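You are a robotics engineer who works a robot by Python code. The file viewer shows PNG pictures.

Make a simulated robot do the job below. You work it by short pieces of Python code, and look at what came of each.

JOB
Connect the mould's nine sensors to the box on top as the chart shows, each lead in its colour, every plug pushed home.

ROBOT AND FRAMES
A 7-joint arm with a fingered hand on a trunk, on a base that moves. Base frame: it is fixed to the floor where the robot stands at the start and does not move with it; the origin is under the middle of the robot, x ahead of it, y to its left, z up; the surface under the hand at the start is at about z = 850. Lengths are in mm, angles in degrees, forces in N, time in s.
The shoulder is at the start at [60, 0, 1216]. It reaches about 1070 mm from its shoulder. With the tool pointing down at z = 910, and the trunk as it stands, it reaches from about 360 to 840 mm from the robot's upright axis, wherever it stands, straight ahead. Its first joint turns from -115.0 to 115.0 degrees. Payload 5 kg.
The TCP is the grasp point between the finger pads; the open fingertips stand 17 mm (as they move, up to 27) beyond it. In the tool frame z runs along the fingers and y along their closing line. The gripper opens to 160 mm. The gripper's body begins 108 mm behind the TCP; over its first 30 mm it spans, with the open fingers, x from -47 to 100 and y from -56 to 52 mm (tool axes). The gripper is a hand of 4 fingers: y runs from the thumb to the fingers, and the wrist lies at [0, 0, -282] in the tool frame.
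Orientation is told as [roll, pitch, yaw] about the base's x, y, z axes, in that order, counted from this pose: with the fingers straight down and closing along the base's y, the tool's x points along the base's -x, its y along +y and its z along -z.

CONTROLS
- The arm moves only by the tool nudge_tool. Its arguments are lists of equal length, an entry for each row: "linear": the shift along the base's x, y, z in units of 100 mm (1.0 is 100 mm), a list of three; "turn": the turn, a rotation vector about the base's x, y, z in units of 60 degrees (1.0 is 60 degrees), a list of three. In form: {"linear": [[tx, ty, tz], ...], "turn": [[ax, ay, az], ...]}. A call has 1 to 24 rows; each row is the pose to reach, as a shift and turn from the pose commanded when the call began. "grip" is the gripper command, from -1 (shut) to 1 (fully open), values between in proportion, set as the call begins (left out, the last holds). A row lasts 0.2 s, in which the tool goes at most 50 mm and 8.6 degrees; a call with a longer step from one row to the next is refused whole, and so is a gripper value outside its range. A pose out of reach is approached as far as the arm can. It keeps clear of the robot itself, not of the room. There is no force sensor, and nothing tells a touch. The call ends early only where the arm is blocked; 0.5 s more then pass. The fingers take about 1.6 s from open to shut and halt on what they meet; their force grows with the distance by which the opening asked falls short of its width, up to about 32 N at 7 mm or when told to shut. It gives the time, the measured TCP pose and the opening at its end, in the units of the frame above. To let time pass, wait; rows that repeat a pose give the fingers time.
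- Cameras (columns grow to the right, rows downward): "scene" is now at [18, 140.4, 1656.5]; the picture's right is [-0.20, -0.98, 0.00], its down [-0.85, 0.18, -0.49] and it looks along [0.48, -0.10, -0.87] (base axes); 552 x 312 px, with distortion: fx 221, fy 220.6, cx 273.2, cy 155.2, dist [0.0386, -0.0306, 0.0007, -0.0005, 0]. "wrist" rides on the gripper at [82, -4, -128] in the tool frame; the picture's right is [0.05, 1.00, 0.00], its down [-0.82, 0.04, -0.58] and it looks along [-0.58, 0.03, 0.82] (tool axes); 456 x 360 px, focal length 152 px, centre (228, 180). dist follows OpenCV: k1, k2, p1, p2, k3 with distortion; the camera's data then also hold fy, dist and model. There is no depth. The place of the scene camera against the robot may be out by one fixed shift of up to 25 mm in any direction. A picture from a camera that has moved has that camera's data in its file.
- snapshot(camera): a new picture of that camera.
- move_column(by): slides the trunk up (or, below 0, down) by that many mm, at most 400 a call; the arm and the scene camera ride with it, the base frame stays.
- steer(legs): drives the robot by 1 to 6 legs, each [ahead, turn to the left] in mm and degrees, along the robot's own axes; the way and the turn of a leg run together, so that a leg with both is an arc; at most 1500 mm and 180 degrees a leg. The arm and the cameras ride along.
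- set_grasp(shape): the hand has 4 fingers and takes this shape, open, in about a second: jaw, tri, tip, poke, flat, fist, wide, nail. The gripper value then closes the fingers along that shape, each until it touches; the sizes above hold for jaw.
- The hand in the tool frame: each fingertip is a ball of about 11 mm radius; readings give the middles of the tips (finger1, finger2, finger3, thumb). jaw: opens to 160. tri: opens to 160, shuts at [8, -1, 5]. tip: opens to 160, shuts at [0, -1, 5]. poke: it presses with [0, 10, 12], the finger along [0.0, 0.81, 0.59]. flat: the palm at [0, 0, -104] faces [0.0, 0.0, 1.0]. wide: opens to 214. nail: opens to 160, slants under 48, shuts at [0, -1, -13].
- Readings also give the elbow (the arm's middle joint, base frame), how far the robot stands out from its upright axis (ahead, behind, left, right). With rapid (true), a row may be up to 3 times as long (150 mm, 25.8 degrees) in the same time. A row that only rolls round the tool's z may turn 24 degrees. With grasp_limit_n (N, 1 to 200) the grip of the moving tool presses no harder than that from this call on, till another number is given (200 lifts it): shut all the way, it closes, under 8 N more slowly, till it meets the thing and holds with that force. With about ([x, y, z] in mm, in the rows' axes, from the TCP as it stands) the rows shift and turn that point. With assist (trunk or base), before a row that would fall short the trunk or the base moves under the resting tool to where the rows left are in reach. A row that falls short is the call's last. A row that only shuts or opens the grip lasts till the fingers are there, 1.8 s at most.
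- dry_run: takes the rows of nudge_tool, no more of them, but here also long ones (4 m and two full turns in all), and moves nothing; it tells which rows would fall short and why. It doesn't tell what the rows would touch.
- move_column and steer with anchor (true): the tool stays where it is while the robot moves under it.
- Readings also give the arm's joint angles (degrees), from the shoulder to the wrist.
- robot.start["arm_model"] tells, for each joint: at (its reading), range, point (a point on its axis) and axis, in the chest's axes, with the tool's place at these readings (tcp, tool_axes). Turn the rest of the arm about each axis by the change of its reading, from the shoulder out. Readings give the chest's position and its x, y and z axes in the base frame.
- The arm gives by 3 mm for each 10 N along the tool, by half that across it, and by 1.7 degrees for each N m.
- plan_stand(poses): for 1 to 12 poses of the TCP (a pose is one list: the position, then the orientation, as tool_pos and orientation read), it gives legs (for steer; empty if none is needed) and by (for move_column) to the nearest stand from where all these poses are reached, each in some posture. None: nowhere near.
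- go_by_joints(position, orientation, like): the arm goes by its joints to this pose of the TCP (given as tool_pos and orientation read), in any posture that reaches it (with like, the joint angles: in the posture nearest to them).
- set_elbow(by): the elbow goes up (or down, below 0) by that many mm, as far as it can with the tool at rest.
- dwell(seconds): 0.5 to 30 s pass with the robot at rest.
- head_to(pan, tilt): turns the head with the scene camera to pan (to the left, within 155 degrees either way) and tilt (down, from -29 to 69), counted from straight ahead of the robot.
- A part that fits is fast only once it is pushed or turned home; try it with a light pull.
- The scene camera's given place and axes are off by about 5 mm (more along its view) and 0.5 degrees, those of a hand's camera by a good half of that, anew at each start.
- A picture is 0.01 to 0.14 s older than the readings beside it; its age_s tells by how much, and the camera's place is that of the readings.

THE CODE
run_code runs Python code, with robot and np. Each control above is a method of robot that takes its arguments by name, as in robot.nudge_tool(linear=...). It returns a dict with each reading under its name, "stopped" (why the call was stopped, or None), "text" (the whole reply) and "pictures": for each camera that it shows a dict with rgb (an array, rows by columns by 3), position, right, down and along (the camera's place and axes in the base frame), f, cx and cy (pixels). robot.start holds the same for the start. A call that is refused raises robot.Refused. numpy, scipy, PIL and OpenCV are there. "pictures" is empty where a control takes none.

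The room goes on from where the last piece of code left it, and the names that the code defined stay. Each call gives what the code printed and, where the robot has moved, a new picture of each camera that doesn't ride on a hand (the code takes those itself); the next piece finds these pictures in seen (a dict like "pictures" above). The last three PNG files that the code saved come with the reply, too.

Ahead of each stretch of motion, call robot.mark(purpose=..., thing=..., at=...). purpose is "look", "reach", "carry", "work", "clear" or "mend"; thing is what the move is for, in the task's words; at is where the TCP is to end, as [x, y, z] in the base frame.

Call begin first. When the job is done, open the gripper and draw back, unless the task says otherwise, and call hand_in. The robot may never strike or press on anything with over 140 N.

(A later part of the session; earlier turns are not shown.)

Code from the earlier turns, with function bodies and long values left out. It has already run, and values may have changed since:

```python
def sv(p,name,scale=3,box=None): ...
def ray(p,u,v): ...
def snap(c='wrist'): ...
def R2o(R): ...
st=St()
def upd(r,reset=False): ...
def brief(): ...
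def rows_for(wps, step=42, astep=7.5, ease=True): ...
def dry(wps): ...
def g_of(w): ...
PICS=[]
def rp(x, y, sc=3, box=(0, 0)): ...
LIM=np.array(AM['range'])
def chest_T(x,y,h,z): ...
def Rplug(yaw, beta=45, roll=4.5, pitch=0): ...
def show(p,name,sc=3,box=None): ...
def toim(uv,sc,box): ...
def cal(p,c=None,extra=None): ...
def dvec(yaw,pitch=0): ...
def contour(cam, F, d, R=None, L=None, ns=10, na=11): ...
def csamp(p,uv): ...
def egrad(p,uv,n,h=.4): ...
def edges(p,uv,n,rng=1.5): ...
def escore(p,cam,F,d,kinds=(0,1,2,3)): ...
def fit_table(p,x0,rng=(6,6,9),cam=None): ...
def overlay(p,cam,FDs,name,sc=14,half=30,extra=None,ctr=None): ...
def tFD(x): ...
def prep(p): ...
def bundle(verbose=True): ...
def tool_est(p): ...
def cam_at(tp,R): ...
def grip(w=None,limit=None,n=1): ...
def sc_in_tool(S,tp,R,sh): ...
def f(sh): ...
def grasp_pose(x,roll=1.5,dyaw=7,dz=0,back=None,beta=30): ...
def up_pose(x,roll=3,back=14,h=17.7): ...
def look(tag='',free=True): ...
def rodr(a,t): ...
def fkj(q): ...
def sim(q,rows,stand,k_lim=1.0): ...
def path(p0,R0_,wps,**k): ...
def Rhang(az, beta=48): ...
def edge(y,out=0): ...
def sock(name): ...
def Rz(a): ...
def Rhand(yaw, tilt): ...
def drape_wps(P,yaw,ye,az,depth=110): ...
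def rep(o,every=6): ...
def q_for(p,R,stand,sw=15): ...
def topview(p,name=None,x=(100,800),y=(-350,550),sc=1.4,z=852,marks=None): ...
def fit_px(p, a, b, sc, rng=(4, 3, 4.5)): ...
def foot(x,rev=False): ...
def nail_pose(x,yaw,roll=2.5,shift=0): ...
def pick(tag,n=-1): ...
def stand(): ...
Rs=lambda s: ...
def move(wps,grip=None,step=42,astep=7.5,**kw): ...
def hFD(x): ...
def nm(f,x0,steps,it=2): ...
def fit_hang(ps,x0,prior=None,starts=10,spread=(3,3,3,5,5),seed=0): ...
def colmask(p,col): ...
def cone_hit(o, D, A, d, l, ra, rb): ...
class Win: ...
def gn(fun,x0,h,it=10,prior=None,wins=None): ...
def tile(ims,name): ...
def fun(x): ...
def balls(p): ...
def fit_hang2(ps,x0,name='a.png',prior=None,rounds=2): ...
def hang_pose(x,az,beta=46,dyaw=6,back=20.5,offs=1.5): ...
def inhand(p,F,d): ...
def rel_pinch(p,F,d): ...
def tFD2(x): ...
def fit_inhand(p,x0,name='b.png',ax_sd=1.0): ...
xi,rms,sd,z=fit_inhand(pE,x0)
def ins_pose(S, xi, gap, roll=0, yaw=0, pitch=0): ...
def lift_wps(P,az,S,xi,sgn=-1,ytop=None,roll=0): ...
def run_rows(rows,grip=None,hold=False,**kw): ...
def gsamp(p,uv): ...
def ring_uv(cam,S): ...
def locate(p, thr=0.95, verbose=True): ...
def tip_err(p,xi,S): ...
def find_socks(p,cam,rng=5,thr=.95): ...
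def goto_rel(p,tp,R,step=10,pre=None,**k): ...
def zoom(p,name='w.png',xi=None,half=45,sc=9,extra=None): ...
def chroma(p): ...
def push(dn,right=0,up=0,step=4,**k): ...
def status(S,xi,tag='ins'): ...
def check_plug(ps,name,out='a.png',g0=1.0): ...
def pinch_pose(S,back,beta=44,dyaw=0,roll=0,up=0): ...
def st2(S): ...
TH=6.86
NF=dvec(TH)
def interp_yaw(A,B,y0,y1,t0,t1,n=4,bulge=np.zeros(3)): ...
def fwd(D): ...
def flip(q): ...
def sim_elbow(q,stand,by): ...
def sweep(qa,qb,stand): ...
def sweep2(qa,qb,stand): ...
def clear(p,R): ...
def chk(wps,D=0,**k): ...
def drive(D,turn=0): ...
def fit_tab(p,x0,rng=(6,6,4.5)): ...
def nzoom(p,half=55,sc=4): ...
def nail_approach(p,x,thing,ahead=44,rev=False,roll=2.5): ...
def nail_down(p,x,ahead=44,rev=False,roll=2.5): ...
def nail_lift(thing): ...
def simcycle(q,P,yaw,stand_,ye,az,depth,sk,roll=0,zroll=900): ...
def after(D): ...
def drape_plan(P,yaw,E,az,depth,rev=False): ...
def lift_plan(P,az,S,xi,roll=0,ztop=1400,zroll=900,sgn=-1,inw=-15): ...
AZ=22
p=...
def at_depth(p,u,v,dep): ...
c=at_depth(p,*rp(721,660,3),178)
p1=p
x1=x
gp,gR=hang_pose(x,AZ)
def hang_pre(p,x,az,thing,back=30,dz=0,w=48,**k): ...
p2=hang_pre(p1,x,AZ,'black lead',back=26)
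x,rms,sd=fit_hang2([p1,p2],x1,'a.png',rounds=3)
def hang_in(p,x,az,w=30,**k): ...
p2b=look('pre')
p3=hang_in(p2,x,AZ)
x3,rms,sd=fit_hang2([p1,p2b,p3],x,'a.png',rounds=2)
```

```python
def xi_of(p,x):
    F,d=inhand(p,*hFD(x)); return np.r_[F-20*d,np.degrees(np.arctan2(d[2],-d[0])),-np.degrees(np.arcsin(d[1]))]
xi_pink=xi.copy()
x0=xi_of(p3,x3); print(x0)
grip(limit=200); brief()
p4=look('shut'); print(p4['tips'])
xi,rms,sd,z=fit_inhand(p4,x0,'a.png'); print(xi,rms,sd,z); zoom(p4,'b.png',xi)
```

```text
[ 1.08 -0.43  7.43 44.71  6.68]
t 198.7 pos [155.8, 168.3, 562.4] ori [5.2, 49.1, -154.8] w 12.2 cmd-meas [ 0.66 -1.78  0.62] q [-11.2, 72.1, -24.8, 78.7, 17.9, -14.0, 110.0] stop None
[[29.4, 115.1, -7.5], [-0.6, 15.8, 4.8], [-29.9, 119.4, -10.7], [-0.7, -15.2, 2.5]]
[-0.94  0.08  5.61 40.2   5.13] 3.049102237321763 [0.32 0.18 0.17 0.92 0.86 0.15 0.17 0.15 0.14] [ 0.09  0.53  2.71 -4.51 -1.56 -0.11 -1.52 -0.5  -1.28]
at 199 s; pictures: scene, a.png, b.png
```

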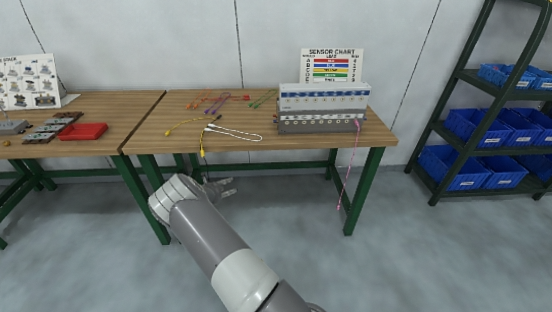

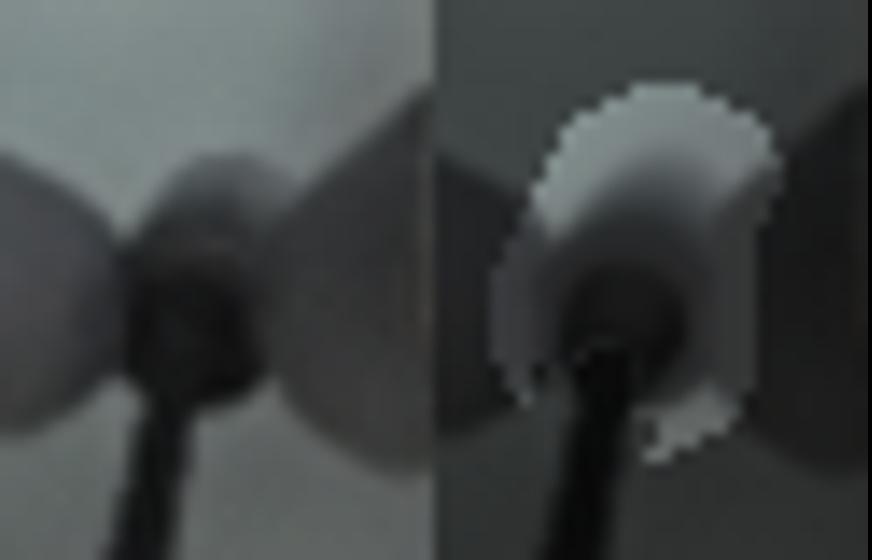

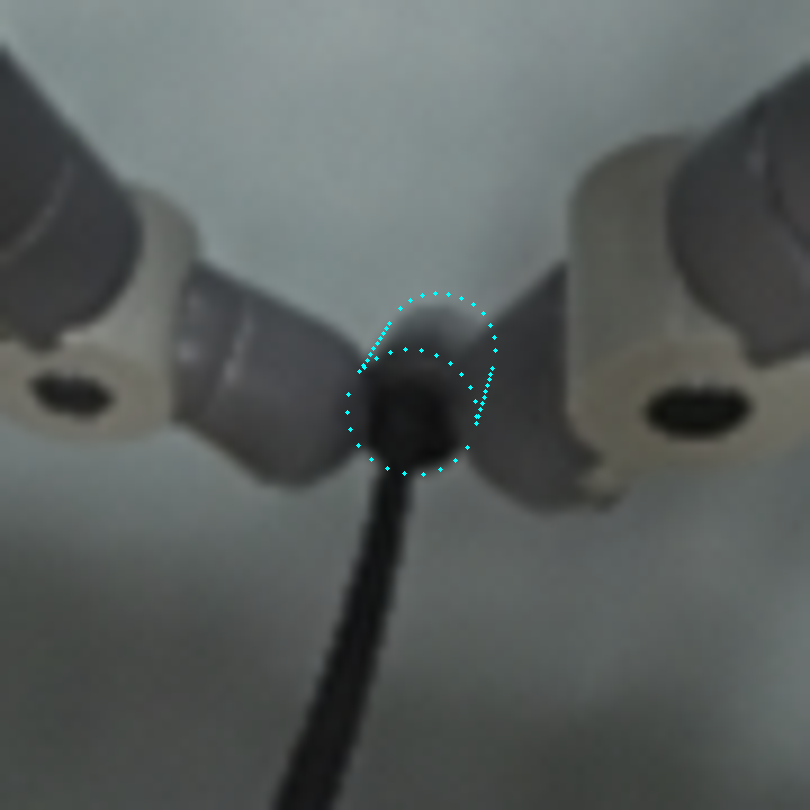

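```python
print([(i,q['tag']) for i,q in enumerate(PICS)][-75:])
def bright(p,g=1.0):
    q=dict(p); q['rgb']=np.clip(p['rgb'].astype(float)*g,0,255).astype(np.uint8); return q
xa=np.array([0.85,0.3,7.2,44.7,6.7])
tile([zoom(bright(p3,1.9),None,x0,half=16,sc=18),zoom(bright(p4,1.9),None,xa,half=16,sc=18),zoom(bright(p4,1.9),None,None,half=16,sc=18)],'a.png')
```

```text
[(0, 'look'), (1, 'over pink'), (2, 'pre pink'), (3, 'pre pink'), (4, 'low pink'), (5, 'down'), (6, 'shut'), (7, 'open'), (8, 'down'), (9, 'down'), (10, 'nail'), (11, 'down'), (12, 'shut'), (13, 'lift'), (14, 'above'), (15, 'down'), (16, 'shut'), (17, 'lift'), (18, 'lift2'), (19, 'edge'), (20, 'find pink'), (21, 'above'), (22, 'down'), (23, 'shut'), (24, 'lift'), (25, 'firm'), (26, 'turned'), (27, 'edge'), (28, 'draped'), (29, 'rel'), (30, 'hangA'), (31, 'hangB'), (32, 'hangC'), (33, 'hangD'), (34, 'held'), (35, 'top'), (36, 'preJ'), (37, 'nearJ'), (38, 'ins'), (39, 'ins'), (40, 'ins'), (41, 'ins'), (42, 'ins'), (43, 'ins'), (44, 'ins'), (45, 'released'), (46, 'checkJ'), (47, 'rear0'), (48, 'rear'), (49, 'rear'), (50, 'rear'), (51, 'rear'), (52, 'checkJ2'), (53, 'field'), (54, 'above'), (55, 'down'), (56, 'shut'), (57, 'lift'), (58, 'now'), (59, 'carry'), (60, 'drape'), (61, 'drape'), (62, 'held'), (63, 'hang'), (64, 'hang'), (65, 'hang'), (66, 'hang'), (67, 'hang'), (68, 'pre'), (69, 'pre'), (70, 'in'), (71, 'shut')]
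at 199 s; pictures: a.png
```

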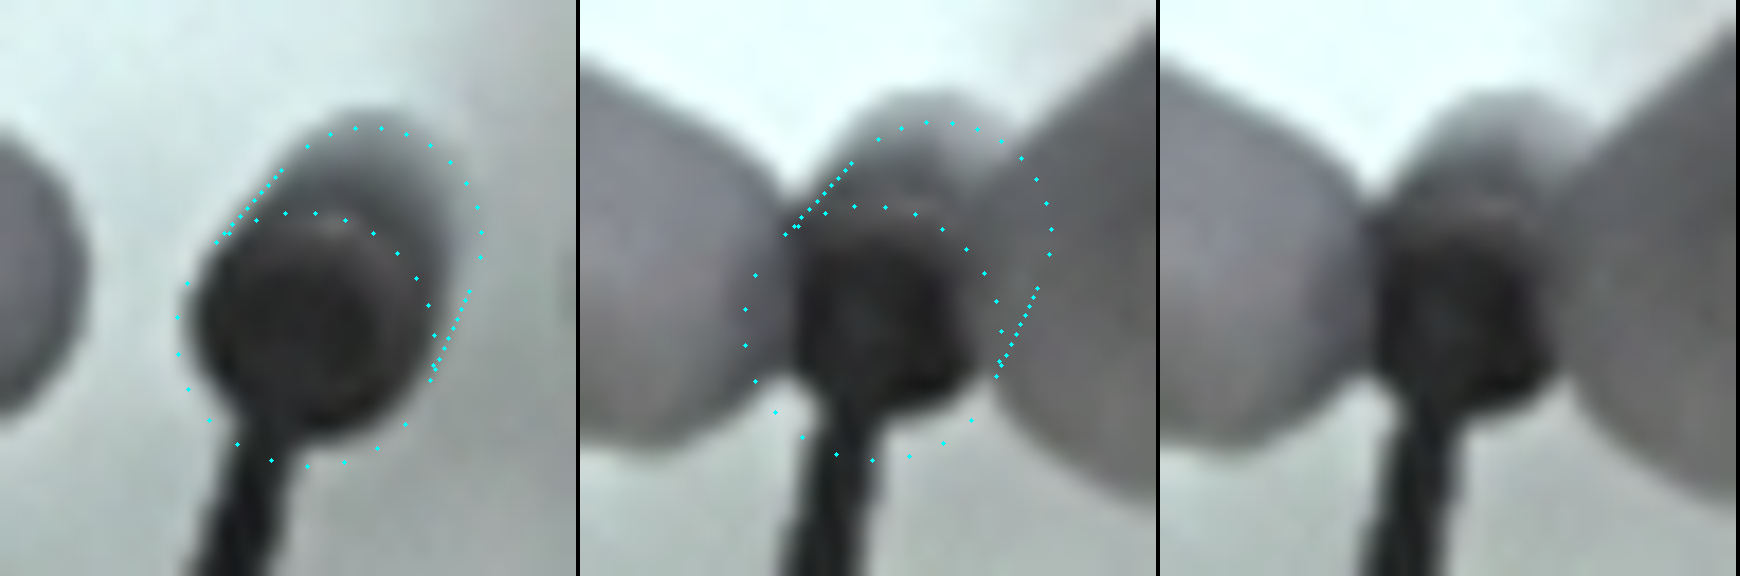

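```python
q=PICS[34]; print(q['tips'],xi_pink); print(PICS[33]['tips'])
tile([zoom(bright(PICS[33],1.3),None,None,half=16,sc=14),zoom(bright(q,1.3),None,xi_pink,half=16,sc=14),zoom(bright(q,1.3),None,None,half=16,sc=14),zoom(bright(p4,2.6),None,None,half=16,sc=14)],'a.png')
for q in (p1,p2b,p3):
    xx,rms,sd=fit_hang2([q],x3,'b.png',rounds=2,prior=(x3,np.array([30,30,30,3,3]))); print(xx,rms,q['ep'])
```

```text
[[30.0, 103.5, -0.1], [0.6, 16.0, 5.1], [-29.6, 103.6, -0.3], [0.1, -16.1, 2.9]] [ 0.49  0.41  7.84 44.19  6.83]
[[29.7, 125.1, -15.3], [0.0, 24.6, 6.0], [-28.9, 120.5, -11.3], [0.2, -27.2, 3.4]]
[164.71 172.79 547.44   2.43   4.74] 2.503376162482902 [129.81 140.98 561.32]
[165.15 170.85 543.71   0.81   3.96] 2.811114556785572 [140.58 159.38 554.73]
[162.75 170.79 544.54   0.74   3.62] 2.5166813766329046 [155.17 167.8  562.39]
at 199 s; pictures: a.png, b.png
```

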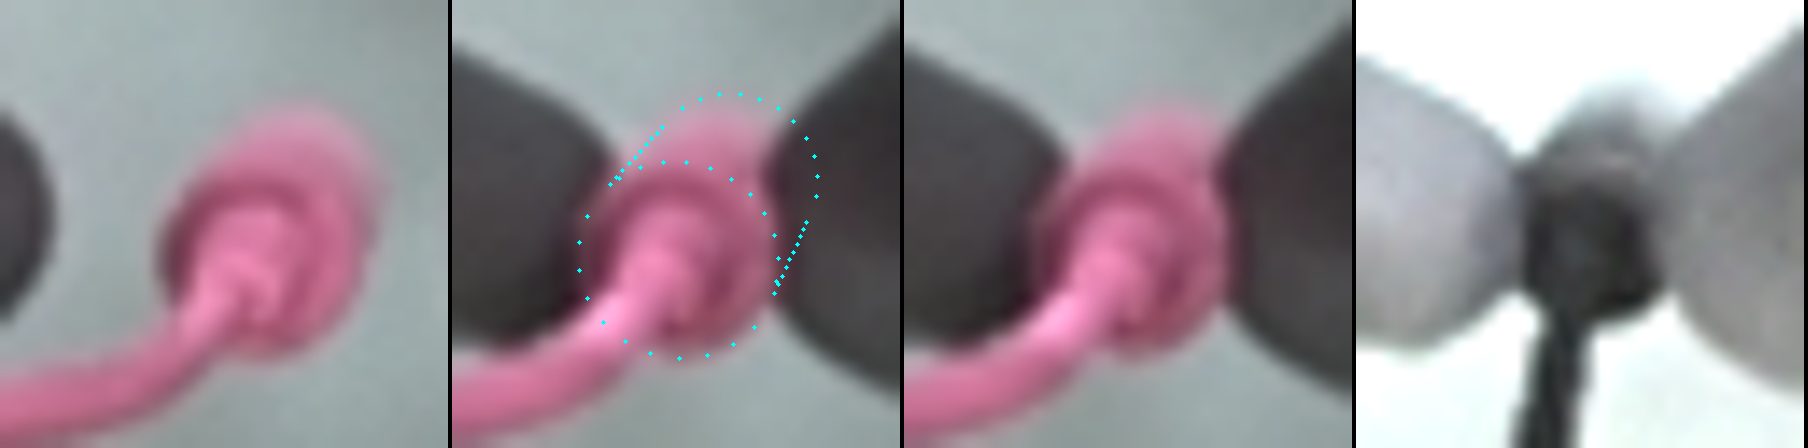

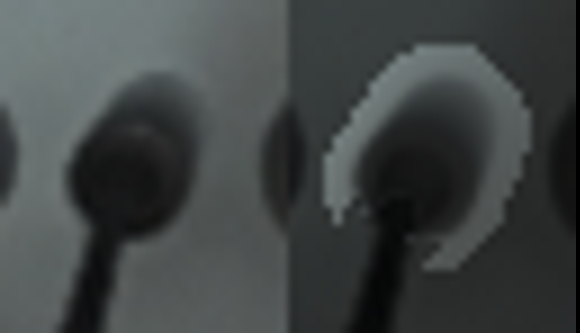

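```python
robot.mark(purpose='mend',thing='black lead',at=list(st.cp+[0,0,-7]))
xs=np.array([162.75,170.79,544.5,1.2,3.8]); gp,gR=hang_pose(xs,AZ,back=21); off=st.cp-(p3['meas']+p4['meas'])/2; print(gp+off-st.cp)
grip(26)
move([(gp+off,gR)],step=4)
p5=look('in'); x5,rms,sd=fit_hang2([p5],xs,'a.png',rounds=2,prior=(xs,np.array([30,30,30,3,3]))); print(x5,rms,rel_pinch(p5,*hFD(x5)))
tile([zoom(bright(p5,1.9),None,xi_of(p5,x5),half=20,sc=18),zoom(bright(p5,1.9),None,None,half=20,sc=18)],'b.png')
```

```text
[ 2.67 -0.45 -7.17]
[163.08 168.71 542.68  -1.16   3.1 ] 3.85037836768038 {'back': np.float64(23.3), 'pinch_left': np.float64(-0.6), 'pinch_up': np.float64(0.6), 'beta': np.float64(43.5), 'dyaw': np.float64(5.9)}
at 201 s; pictures: scene, a.png, b.png
```

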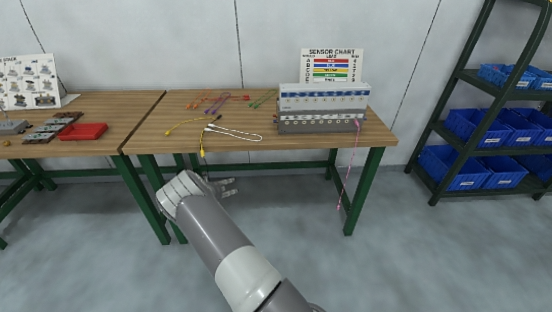

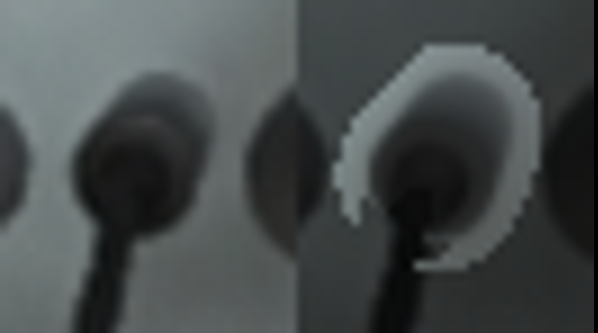

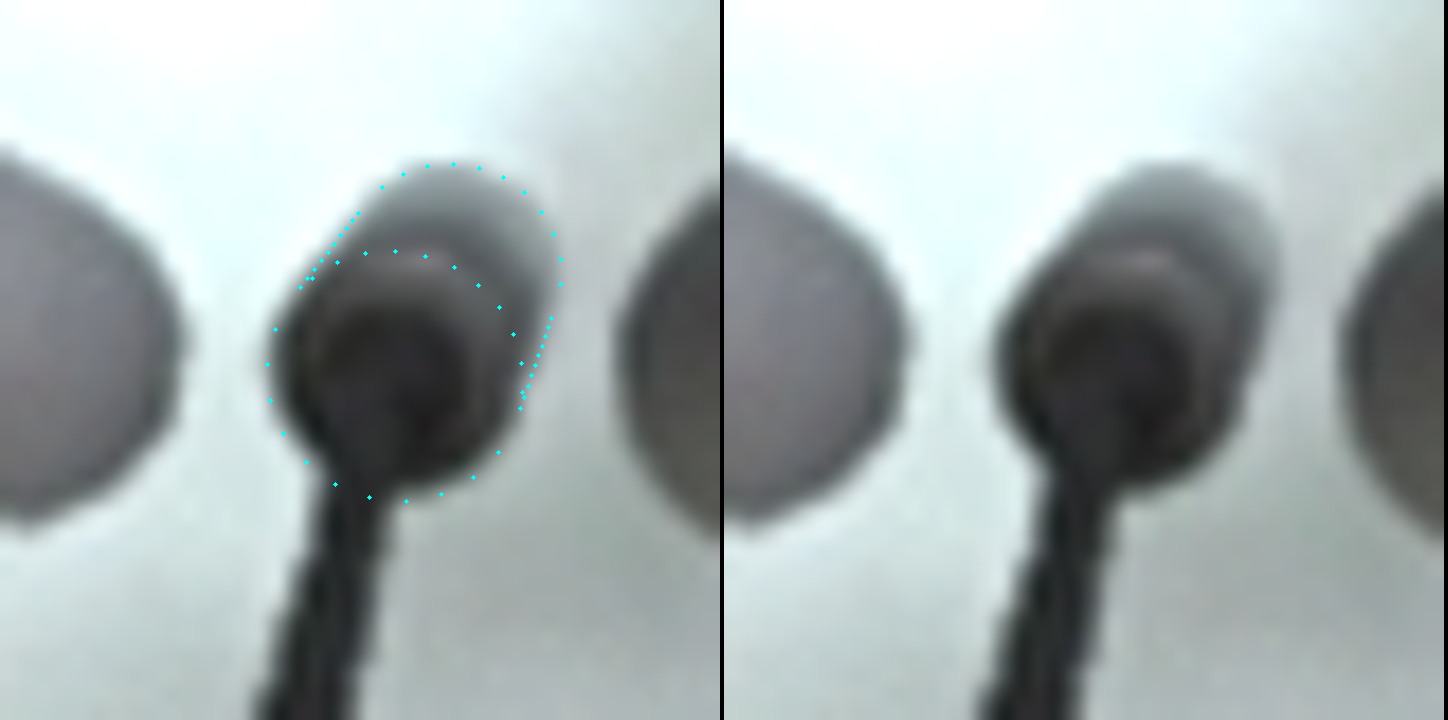

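```python
move([(st.cp+[0,0,-1.2],st.cR)]); p5=look('in'); x5,rms,sd=fit_hang2([p5],x5,'a.png',rounds=2,prior=(xs,np.array([30,30,30,3,3]))); print(x5,rms,rel_pinch(p5,*hFD(x5)))
x0=xi_of(p5,x5); print(x0)
grip(limit=200); brief()
p6=look('shut'); print(p6['tips'])
xi,rms,sd,z=fit_inhand(p6,x0,'a.png'); print(xi,rms,sd,z)
tile([zoom(bright(p6,1.9),None,x0,half=16,sc=18),zoom(bright(p6,1.9),None,xi,half=16,sc=18),zoom(bright(p6,1.9),None,None,half=16,sc=18)],'b.png')
```

```text
[161.38 168.98 544.66  -0.89   3.51] 3.4957436376915423 {'back': np.float64(20.4), 'pinch_left': np.float64(-1.5), 'pinch_up': np.float64(-0.0), 'beta': np.float64(43.9), 'dyaw': np.float64(6.1)}
[-0.45  0.01  5.87 43.88  6.12]
t 203.3 pos [157.8, 166.8, 555.0] ori [3.7, 46.6, -155.7] w 10.3 cmd-meas [ 1.34 -0.73 -0.35] q [-8.6, 72.2, -22.3, 76.4, 15.1, -10.4, 108.7] stop None
[[29.9, 109.8, -5.2], [1.1, 15.4, 5.9], [-29.2, 109.7, -3.2], [-0.2, -16.1, 3.4]]
[-1.27  1.22  4.37 43.58  5.84] 2.9394998698462484 [0.31 0.12 0.12 0.45 0.5  0.24 0.24 0.12 0.13] [-0.56  1.15  1.65 -0.29 -0.28  0.58  0.05  0.25 -0.65]
at 203 s; pictures: scene, a.png, b.png
```

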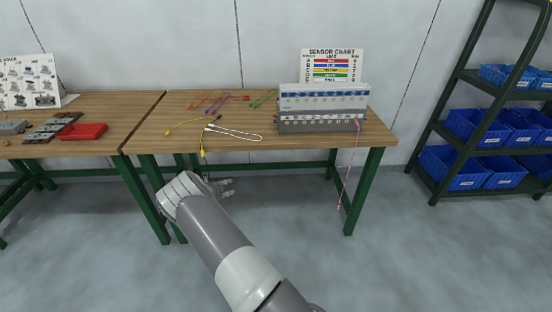

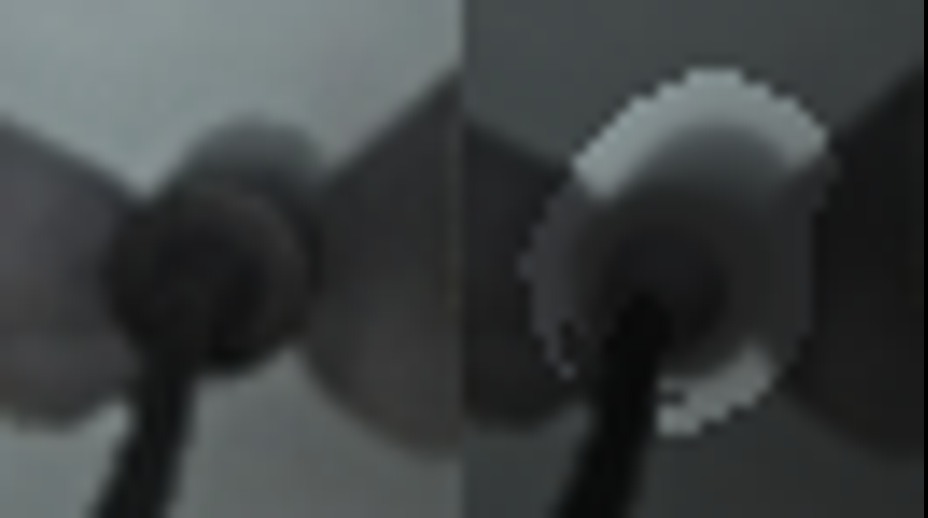

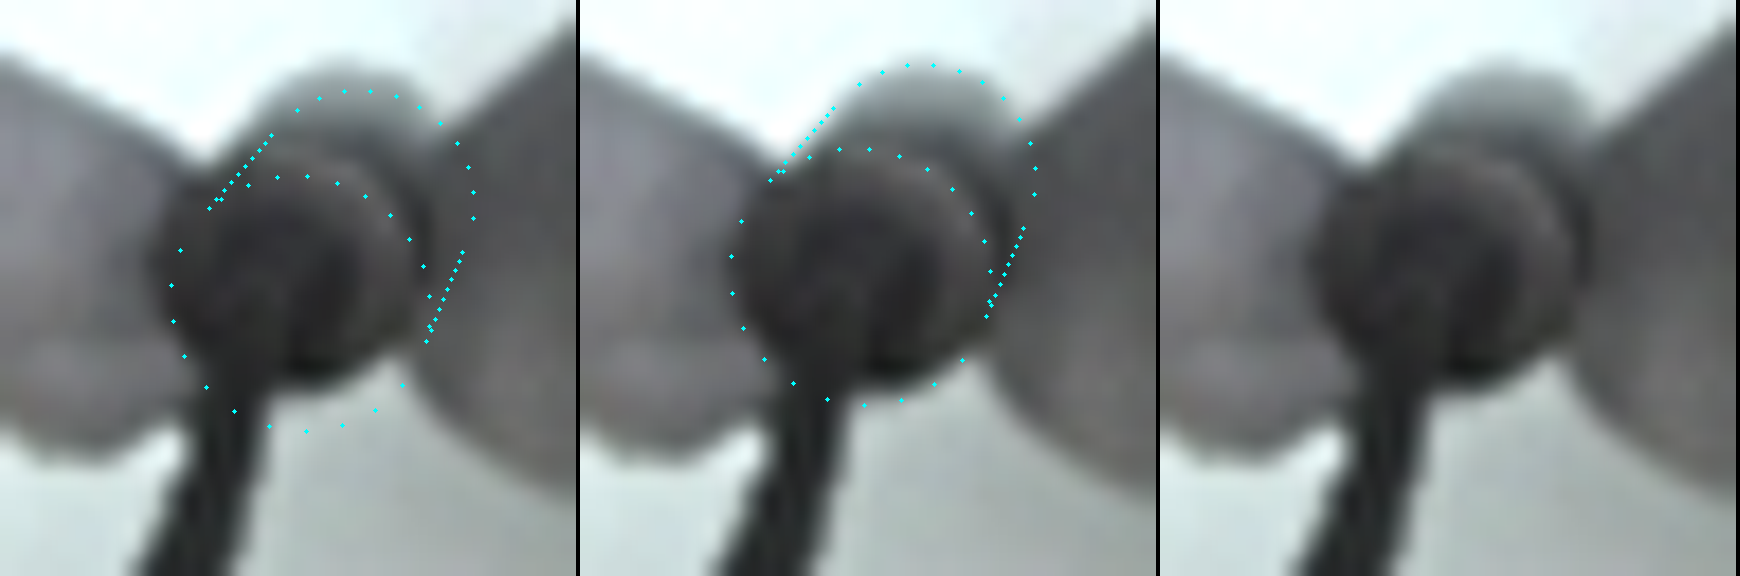

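```python
for az in (16,22,28):
  for inw in (-15,50):
    for zr in (860,940,1020):
        w2=lift_plan(st.cp,az,sock('H'),xi,-15,inw=inw,zroll=zr); o=sim(st.r['joint angles'],rows_for(w2),stand()); print(az,inw,zr,rep(o),len(o))
```

```text
16 -15 860 maxerr 0  min|q6| 0  maxstep 14  q4max 101 q1 -31..76 q5 -56..55 q7 -172..109 end [  53.   38.  -15.   77.   34.   34. -167.] 72
16 -15 940 maxerr 25  min|q6| 1  maxstep 17  q4max 98 q1 -35..76 q5 -45..57 q7 -172..109 end [  53.   38.  -15.   77.   34.   34. -167.] 74
16 -15 1020 maxerr 67  min|q6| 1  maxstep 18  q4max 96 q1 -36..76 q5 -38..58 q7 -172..109 end [  53.   38.  -15.   77.   34.   34. -167.] 76
16 50 860 maxerr 9  min|q6| 0  maxstep 20  q4max 101 q1 -31..86 q5 -48..47 q7 -169..109 end [  63.   37.    1.   77.   18.   30. -155.] 72
16 50 940 maxerr 43  min|q6| 1  maxstep 16  q4max 98 q1 -35..76 q5 -36..51 q7 -172..109 end [  53.   38.  -14.   77.   34.   34. -167.] 74
16 50 1020 maxerr 86  min|q6| 1  maxstep 17  q4max 96 q1 -36..76 q5 -28..53 q7 -172..109 end [  53.   38.  -15.   77.   34.   34. -167.] 76
22 -15 860 maxerr 0  min|q6| 1  maxstep 13  q4max 104 q1 -19..83 q5 -57..49 q7 -170..108 end [  60.   37.   -2.   77.   22.   31. -158.] 72
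22 -15 940 maxerr 516  min|q6| 0  maxstep 17  q4max 100 q1 -22..54 q5 -93..13 q7 -172..108 end [  48.   91.   26.    2.  -88.  141. -172.] 74
22 -15 1020 maxerr 514  min|q6| 1  maxstep 21  q4max 98 q1 -23..54 q5 -93..13 q7 -172..108 end [  48.   91.   26.    2.  -88.  141. -172.] 76
22 50 860 maxerr 6  min|q6| 1  maxstep 15  q4max 104 q1 -19..108 q5 -56..32 q7 -157..108 end [  77.   39.   24.   77.  -12.   28. -134.] 72
22 50 940 maxerr 540  min|q6| 0  maxstep 21  q4max 100 q1 -22..54 q5 -93..13 q7 -172..108 end [  48.   91.   26.    2.  -88.  141. -172.] 74
22 50 1020 maxerr 83  min|q6| 1  maxstep 17  q4max 98 q1 -23..81 q5 -31..49 q7 -171..108 end [  59.   37.   -5.   77.   25.   32. -161.] 76
28 -15 860 maxerr 0  min|q6| 1  maxstep 25  q4max 105 q1 -5..112 q5 -62..36 q7 -154..107 end [  84.   41.   35.   77.  -28.   29. -124.] 72
28 -15 940 maxerr 557  min|q6| 1  maxstep 20  q4max 101 q1 -5..54 q5 -93..10 q7 -172..107 end [  48.   91.   26.    2.  -88.  141. -172.] 74
28 -15 1020 maxerr 61  min|q6| 2  maxstep 22  q4max 99 q1 -5..85 q5 -46..49 q7 -169..107 end [  62.   37.   -0.   77.   20.   30. -157.] 76
28 50 860 maxerr 634  min|q6| 1  maxstep 24  q4max 105 q1 -5..54 q5 -93..10 q7 -172..107 end [  48.   91.   26.    2.  -88.  141. -172.] 72
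28 50 940 maxerr 582  min|q6| 1  maxstep 22  q4max 101 q1 -5..53 q5 -93..10 q7 -172..107 end [  48.   91.   26.    2.  -88.  141. -172.] 74
28 50 1020 maxerr 81  min|q6| 2  maxstep 16  q4max 99 q1 -5..105 q5 -42..36 q7 -160..107 end [  75.   38.   20.   77.   -6.   28. -138.] 76
at 203 s; pictures: none, as the robot has not moved
```

```python
w2=lift_plan(st.cp,22,sock('H'),xi,-15,inw=50,zroll=860); o=chk(w2[:5]); 
robot.mark(purpose='carry',thing='black lead',at=list(ins_pose(sock('H'),xi,35,-15)[0]))
move(w2[:5],hold=True); brief(); print(o[-1][0])
p=look('up'); show(p,'a.png',2)
s=snap('scene'); sv(s,'b.png',7,(140,30,310,180))
for k,w in enumerate([w2[5:]]): chk(w)
```

```text
34 rows maxerr 6  min|q6| 1  maxstep 15  q4max 104 q1 -19..24 q5 -56..13 q7 -113..108 end [   8.   51.   15.    9.  -56.  111. -113.] clear mould 199 table 17
t 211.5 pos [117.9, 152.3, 1153.3] ori [2.7, -29.6, 18.1] w 9.8 cmd-meas [2.05 0.65 6.7 ] q [8.9, 50.8, 15.1, 9.7, -55.5, 110.5, -110.0] stop None
[   8.43   50.75   14.54    9.16  -55.78  110.56 -113.41]
38 rows maxerr 577  min|q6| 62  maxstep 21  q4max 10 q1 4..54 q5 -93..-53 q7 -172..-94 end [  48.   91.   26.    2.  -88.  141. -172.] clear mould 40 table 18
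at 212 s; pictures: scene, a.png, b.png
```

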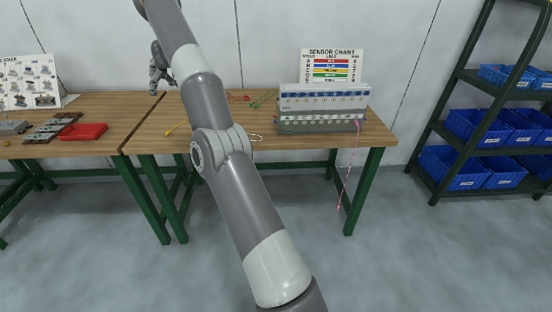

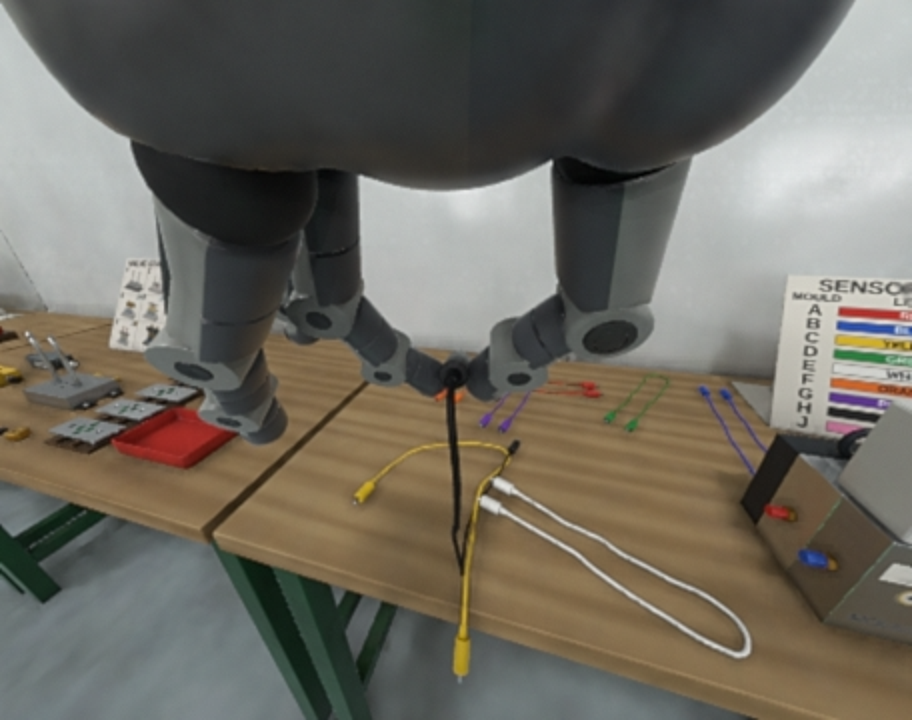

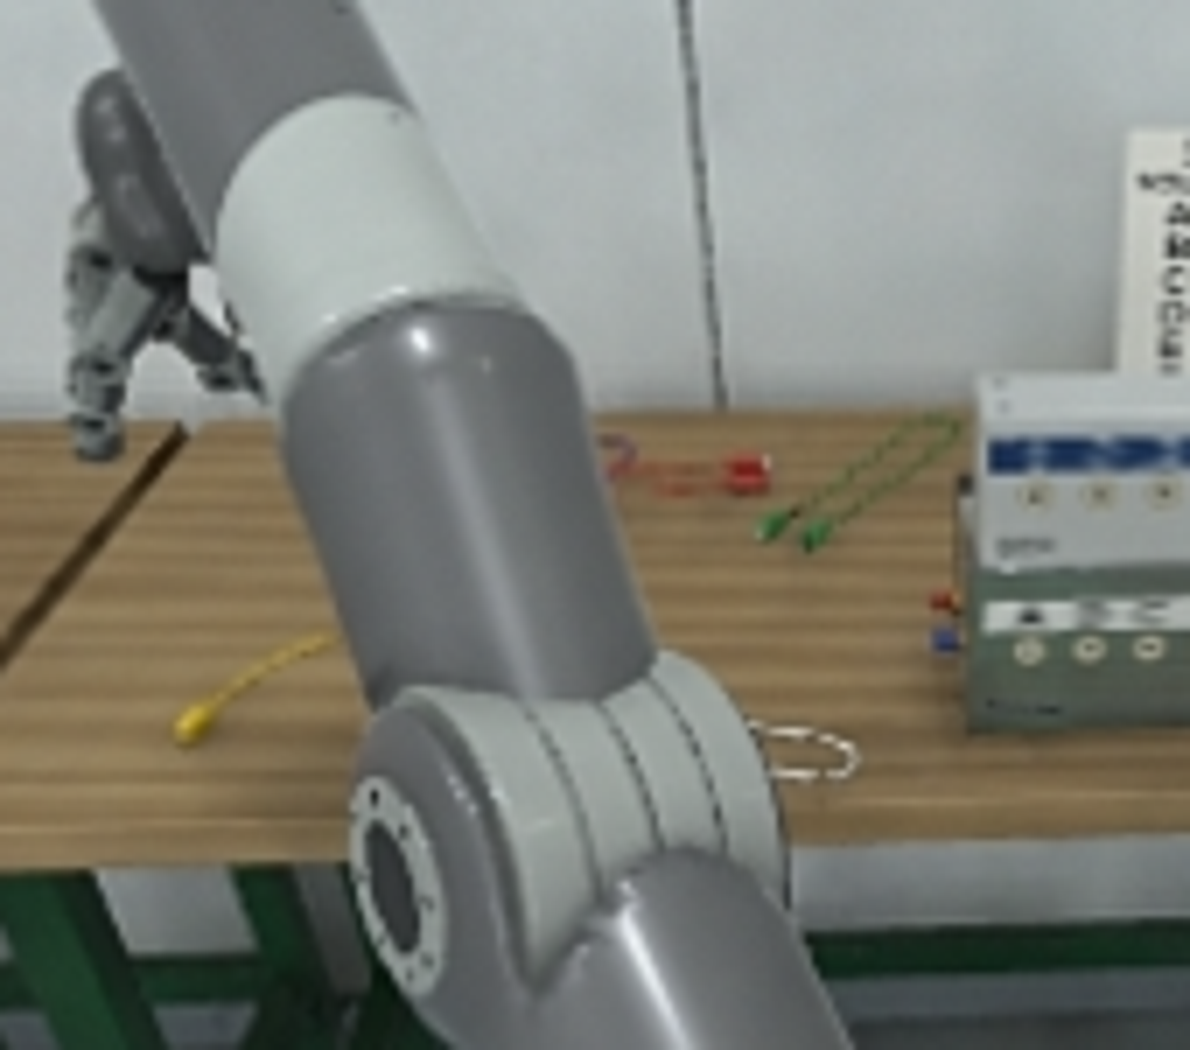

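```python
show(p,'a.png',11,(200,205,300,305))
def tail_plan(az,top,S,xi,roll,first=None,beta=82):
    w=[] if first is None else [first]
    w.append((np.array(top,float),Rplug(az,beta,0),30))
    Q=S-130*NF; Q[2]=1230; w.append((Q,Rplug(TH,70,0),36)); p1,R1=ins_pose(S,xi,85,roll); w.append((p1+[0,0,70],R1)); w.append((*ins_pose(S,xi,35,roll),25))
    return w
for top in ([150,160,1400],[200,180,1400],[230,190,1400],[200,180,1430]):
  for beta in (75,85):
    w=tail_plan(22,top,sock('H'),xi,-15,(st.cp+[0,5,25],Rplug(22,55,0)),beta); print(top,beta,end=' '); chk(w)
```

```text
[150, 160, 1400] 75 42 rows maxerr 480  min|q6| 86  maxstep 16  q4max 2 q1 2..54 q5 -93..-57 q7 -172..-108 end [  48.   91.   26.    2.  -88.  141. -172.] clear mould 40 table 18
[150, 160, 1400] 85 42 rows maxerr 545  min|q6| 115  maxstep 15  q4max 2 q1 2..54 q5 -93..-59 q7 -172..-118 end [  48.   91.   26.    2.  -88.  141. -172.] clear mould 40 table 18
[200, 180, 1400] 75 42 rows maxerr 490  min|q6| 61  maxstep 17  q4max 9 q1 3..54 q5 -93..-52 q7 -172..-91 end [  48.   91.   26.    2.  -88.  141. -172.] clear mould 40 table 18
[200, 180, 1400] 85 42 rows maxerr 601  min|q6| 85  maxstep 23  q4max 2 q1 2..54 q5 -93..-56 q7 -172..-111 end [  48.   91.   26.    2.  -88.  141. -172.] clear mould 40 table 18
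[230, 190, 1400] 75 44 rows maxerr 357  min|q6| 25  maxstep 15  q4max 83 q1 3..109 q5 -70..27 q7 -156..-81 end [  79.   39.   26.   76.  -15.   28. -132.] clear mould 40 table 18
[230, 190, 1400] 85 44 rows maxerr 632  min|q6| 50  maxstep 26  q4max 2 q1 3..54 q5 -93..-52 q7 -172..-87 end [  48.   91.   26.    2.  -88.  141. -172.] clear mould 40 table 18
[200, 180, 1430] 75 43 rows maxerr 470  min|q6| 61  maxstep 15  q4max 10 q1 3..54 q5 -93..-51 q7 -172..-91 end [  48.   91.   26.    2.  -88.  141. -172.] clear mould 40 table 18
[200, 180, 1430] 85 43 rows maxerr 596  min|q6| 56  maxstep 25  q4max 2 q1 2..54 q5 -93..-53 q7 -172..-91 end [  48.   91.   26.    2.  -88.  141. -172.] clear mould 40 table 18
at 212 s; pictures: a.png
```

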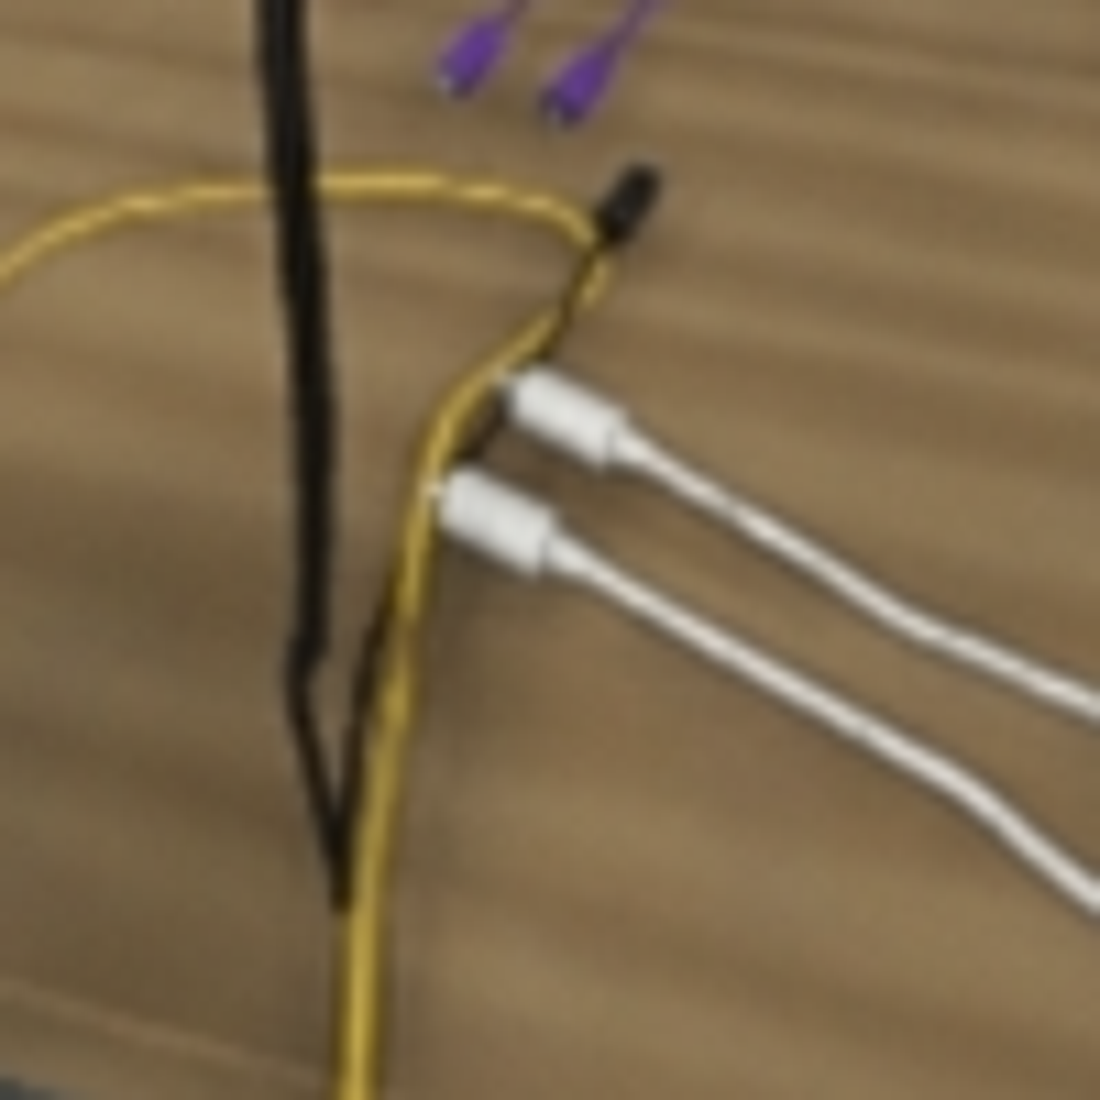

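```python
q=np.array(st.r['joint angles'],float)
for q4 in (2,6,10,14,18,22,26,30):
    qq=q.copy(); qq[3]=q4; p_,R_,J,ps=fkj(qq); print(q4,np.linalg.norm(p_-282*R_[:,2]-ps[1]).round(1),end='; ')
print(); print(LIM)
w=tail_plan(22,[200,180,1400],sock('H'),xi,-15,(st.cp+[0,5,25],Rplug(22,55,0)),80)
print(dry(w))
for top in ([200,180,1400],[220,185,1410]):
    qq=sim([10,30,10,60,-10,40,-130],[(np.array(top,float),Rplug(22,80,0))]*6,stand())[-1]; print(qq[0].round(0),qq[1],sweep(q,qq[0],stand()))
    c,Rc=chest_T(*stand()); print(np.array([c+Rc@fkj(q+(qq[0]-q)*s_)[0] for s_ in np.linspace(0,1,6)]).round(0))
    o=sim(qq[0],path(top,Rplug(22,80,0),w[2:]),stand()); print(rep(o))
```

```text
2 781.2; 6 783.1; 10 783.9; 14 783.8; 18 782.8; 22 780.8; 26 777.8; 30 773.9; 
[[-112.  112.]
 [ -18.  155.]
 [-147.  147.]
 [   2.  147.]
 [-164.  164.]
 [-164.  164.]
 [-172.  172.]]
every row is in reach
fingertips at the last pose, as now bent (base frame): [[165.0, -211.0, 1250.0], [191.0, -289.0, 1273.0], [183.0, -211.0, 1308.0], [195.0, -320.0, 1271.0]]
[  1.  36. -16.  29. -19.  43. -85.] 3.205882673152321e-13 dev 27 nearest to face 18 zmin 1154
[[ 117.  153. 1154.]
 [ 143.  165. 1190.]
 [ 165.  177. 1234.]
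 [ 182.  185. 1284.]
 [ 194.  187. 1340.]
 [ 200.  180. 1400.]]
maxerr 0  min|q6| 22  maxstep 9  q4max 85 q1 2..77 q5 -18..52 q7 -172..-84 end [  53.   38.  -14.   76.   34.   34. -167.]
[  6.  47. -13.   9. -18.  52. -90.] 8.343688943687784 dev 30 nearest to face 2 zmin 1154
[[ 117.  153. 1154.]
 [ 151.  157. 1190.]
 [ 179.  164. 1234.]
 [ 200.  171. 1286.]
 [ 213.  177. 1344.]
 [ 215.  183. 1406.]]
maxerr 501  min|q6| 61  maxstep 14  q4max 2 q1 10..57 q5 -93..-18 q7 -172..-95 end [  48.   91.   26.    2.  -88.  141. -172.]
at 214 s; pictures: scene
```

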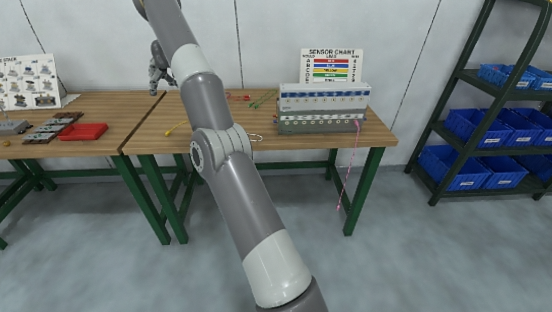

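```python
top=np.array([195,180,1405.]); Rt=Rplug(22,80,0)
best=None
for q3 in (-16,0,12,25):
    qq=sim([5+q3*.3,36,q3,32,-19-q3,43,-90],[(top,Rt)]*6,stand())[-1]; o=sim(qq[0],path(top,Rt,w[2:]),stand()); print(qq[0].round(0),round(qq[1],1),rep(o))
    sc=abs(o[-1][0][6]+150)+max(e[1] for e in o)
    if best is None or sc<best[0]: best=(sc,qq[0])
r=robot.go_by_joints(position=list(top),orientation=list(R2o(Rt)),like=list(best[1])); upd(r); st.cp,st.cR=top.copy(),Rt.copy(); brief()
p=look('top'); show(p,'a.png',3)
s=snap('scene'); sv(s,'b.png',7,(140,30,310,180))
```

```text
[ -1.  36. -24.  29. -11.  43. -88.] 0.0 maxerr 0  min|q6| 22  maxstep 11  q4max 85 q1 -2..77 q5 -10..55 q7 -172..-87 end [  53.   38.  -14.   76.   34.   34. -167.]
[  3.  35.  -9.  29. -26.  44. -83.] 0.0 maxerr 0  min|q6| 22  maxstep 9  q4max 85 q1 5..77 q5 -25..51 q7 -172..-81 end [  53.   38.  -14.   76.   34.   34. -167.]
[  7.  35.   3.  29. -37.  45. -80.] 0.0 maxerr 0  min|q6| 21  maxstep 9  q4max 85 q1 10..86 q5 -36..46 q7 -169..-76 end [  63.   37.    1.   76.   18.   30. -156.]
[ 11.  36.  16.  29. -50.  46. -77.] 0.0 maxerr 0  min|q6| 21  maxstep 10  q4max 85 q1 16..101 q5 -48..38 q7 -162..-71 end [  72.   38.   16.   76.   -1.   28. -142.]
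t 216.6 pos [194.1, 180.0, 1405.3] ori [-0.1, -80.0, 22.4] w 9.9 cmd-meas [ 0.9  0.  -0.3] q [8.6, 35.2, 7.3, 29.4, -41.2, 44.7, -78.9] stop None
at 217 s; pictures: scene, a.png, b.png
```

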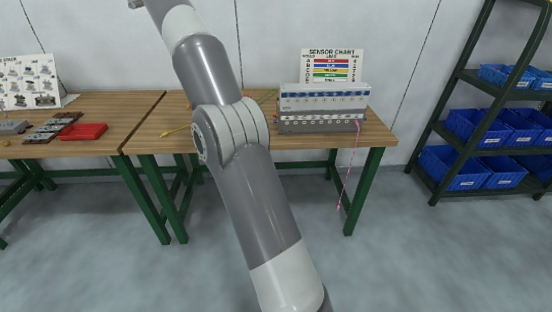

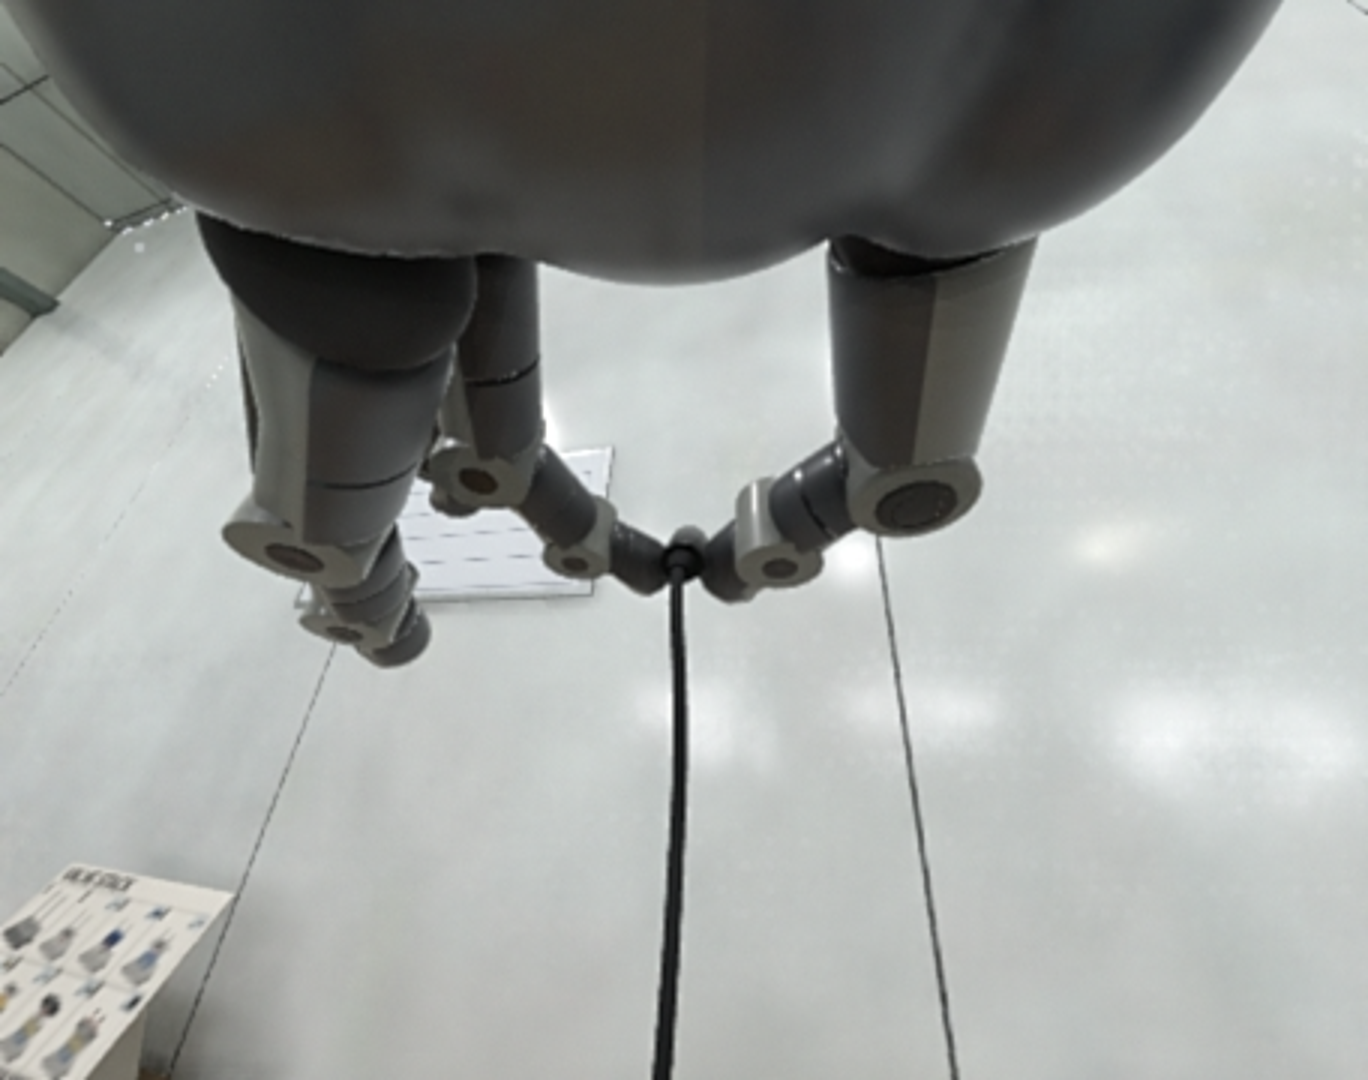

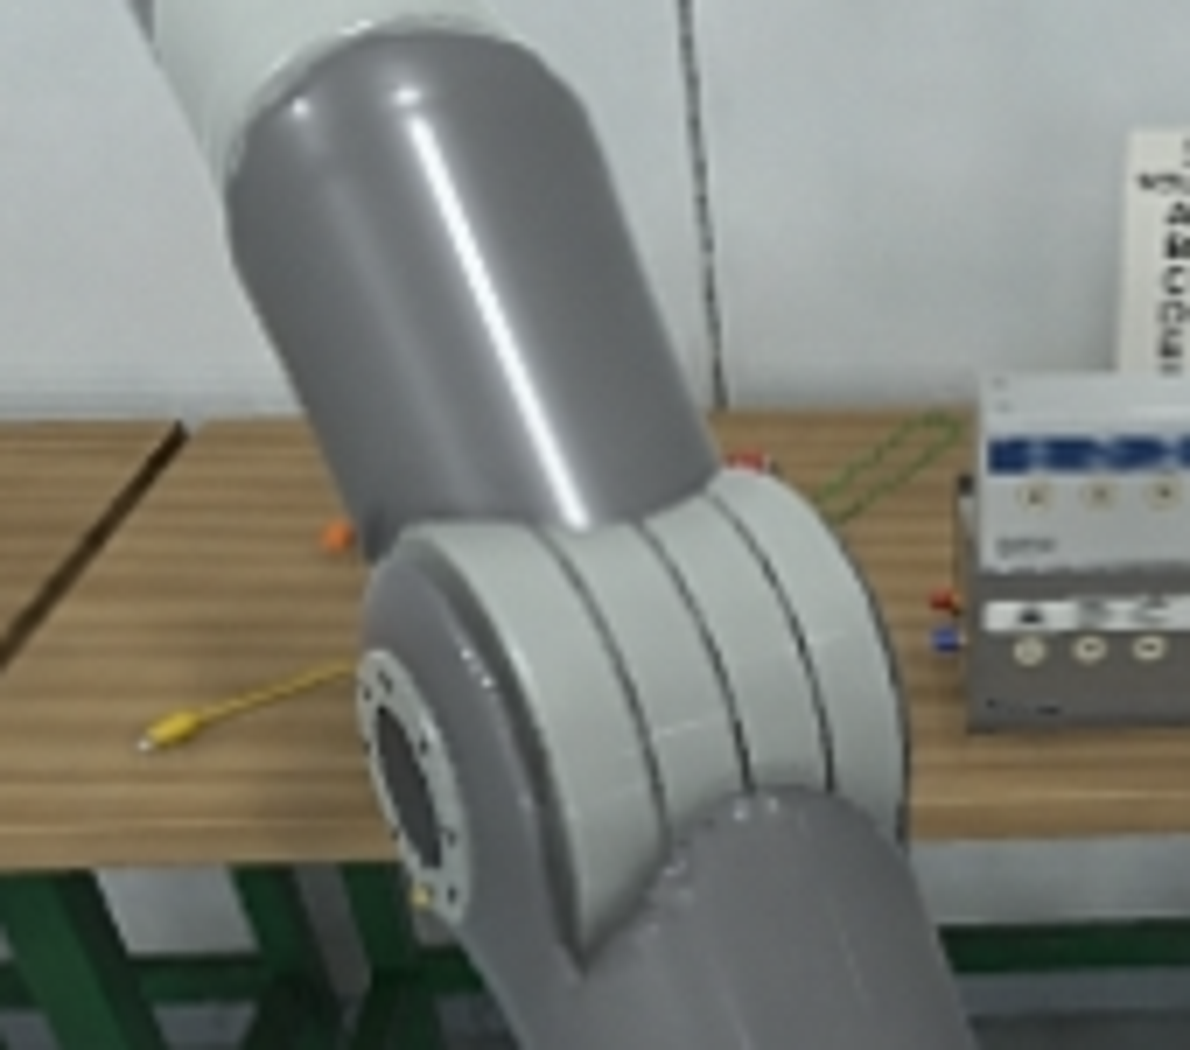

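```python
w=[([185,150,1490],Rplug(21,88,0),25),([175,-60,1490],Rplug(15,84,0),32)]
o=chk(w); 
Q=sock('H')-130*NF; Q[2]=1260; p1_,R1=ins_pose(sock('H'),xi,85,-15)
w3=[(Q,Rplug(TH,70,0),36),(p1_+[0,0,70],R1),(*ins_pose(sock('H'),xi,35,-15),25)]
o=chk(w+w3)
if max(e[1] for e in o)<5:
    move(w,hold=True); brief()
    s=snap('scene'); sv(s,'b.png',7,(140,50,310,200))
```

```text
11 rows maxerr 0  min|q6| 35  maxstep 18  q4max 53 q1 9..35 q5 -41..-22 q7 -90..-79 end [ 35.  13.  14.  53. -22.  35. -90.] clear mould 404 table 495
37 rows maxerr 0  min|q6| 30  maxstep 18  q4max 82 q1 9..84 q5 -41..41 q7 -164..-79 end [  64.   37.    3.   76.   16.   30. -154.] clear mould 40 table 18
t 220.0 pos [175.8, -60.0, 1488.8] ori [0.7, -84.3, 14.7] w 9.7 cmd-meas [-0.8  0.   1.2] q [31.7, 12.7, 9.7, 53.9, -18.7, 34.2, -91.6] stop None
at 220 s; pictures: scene, b.png
```

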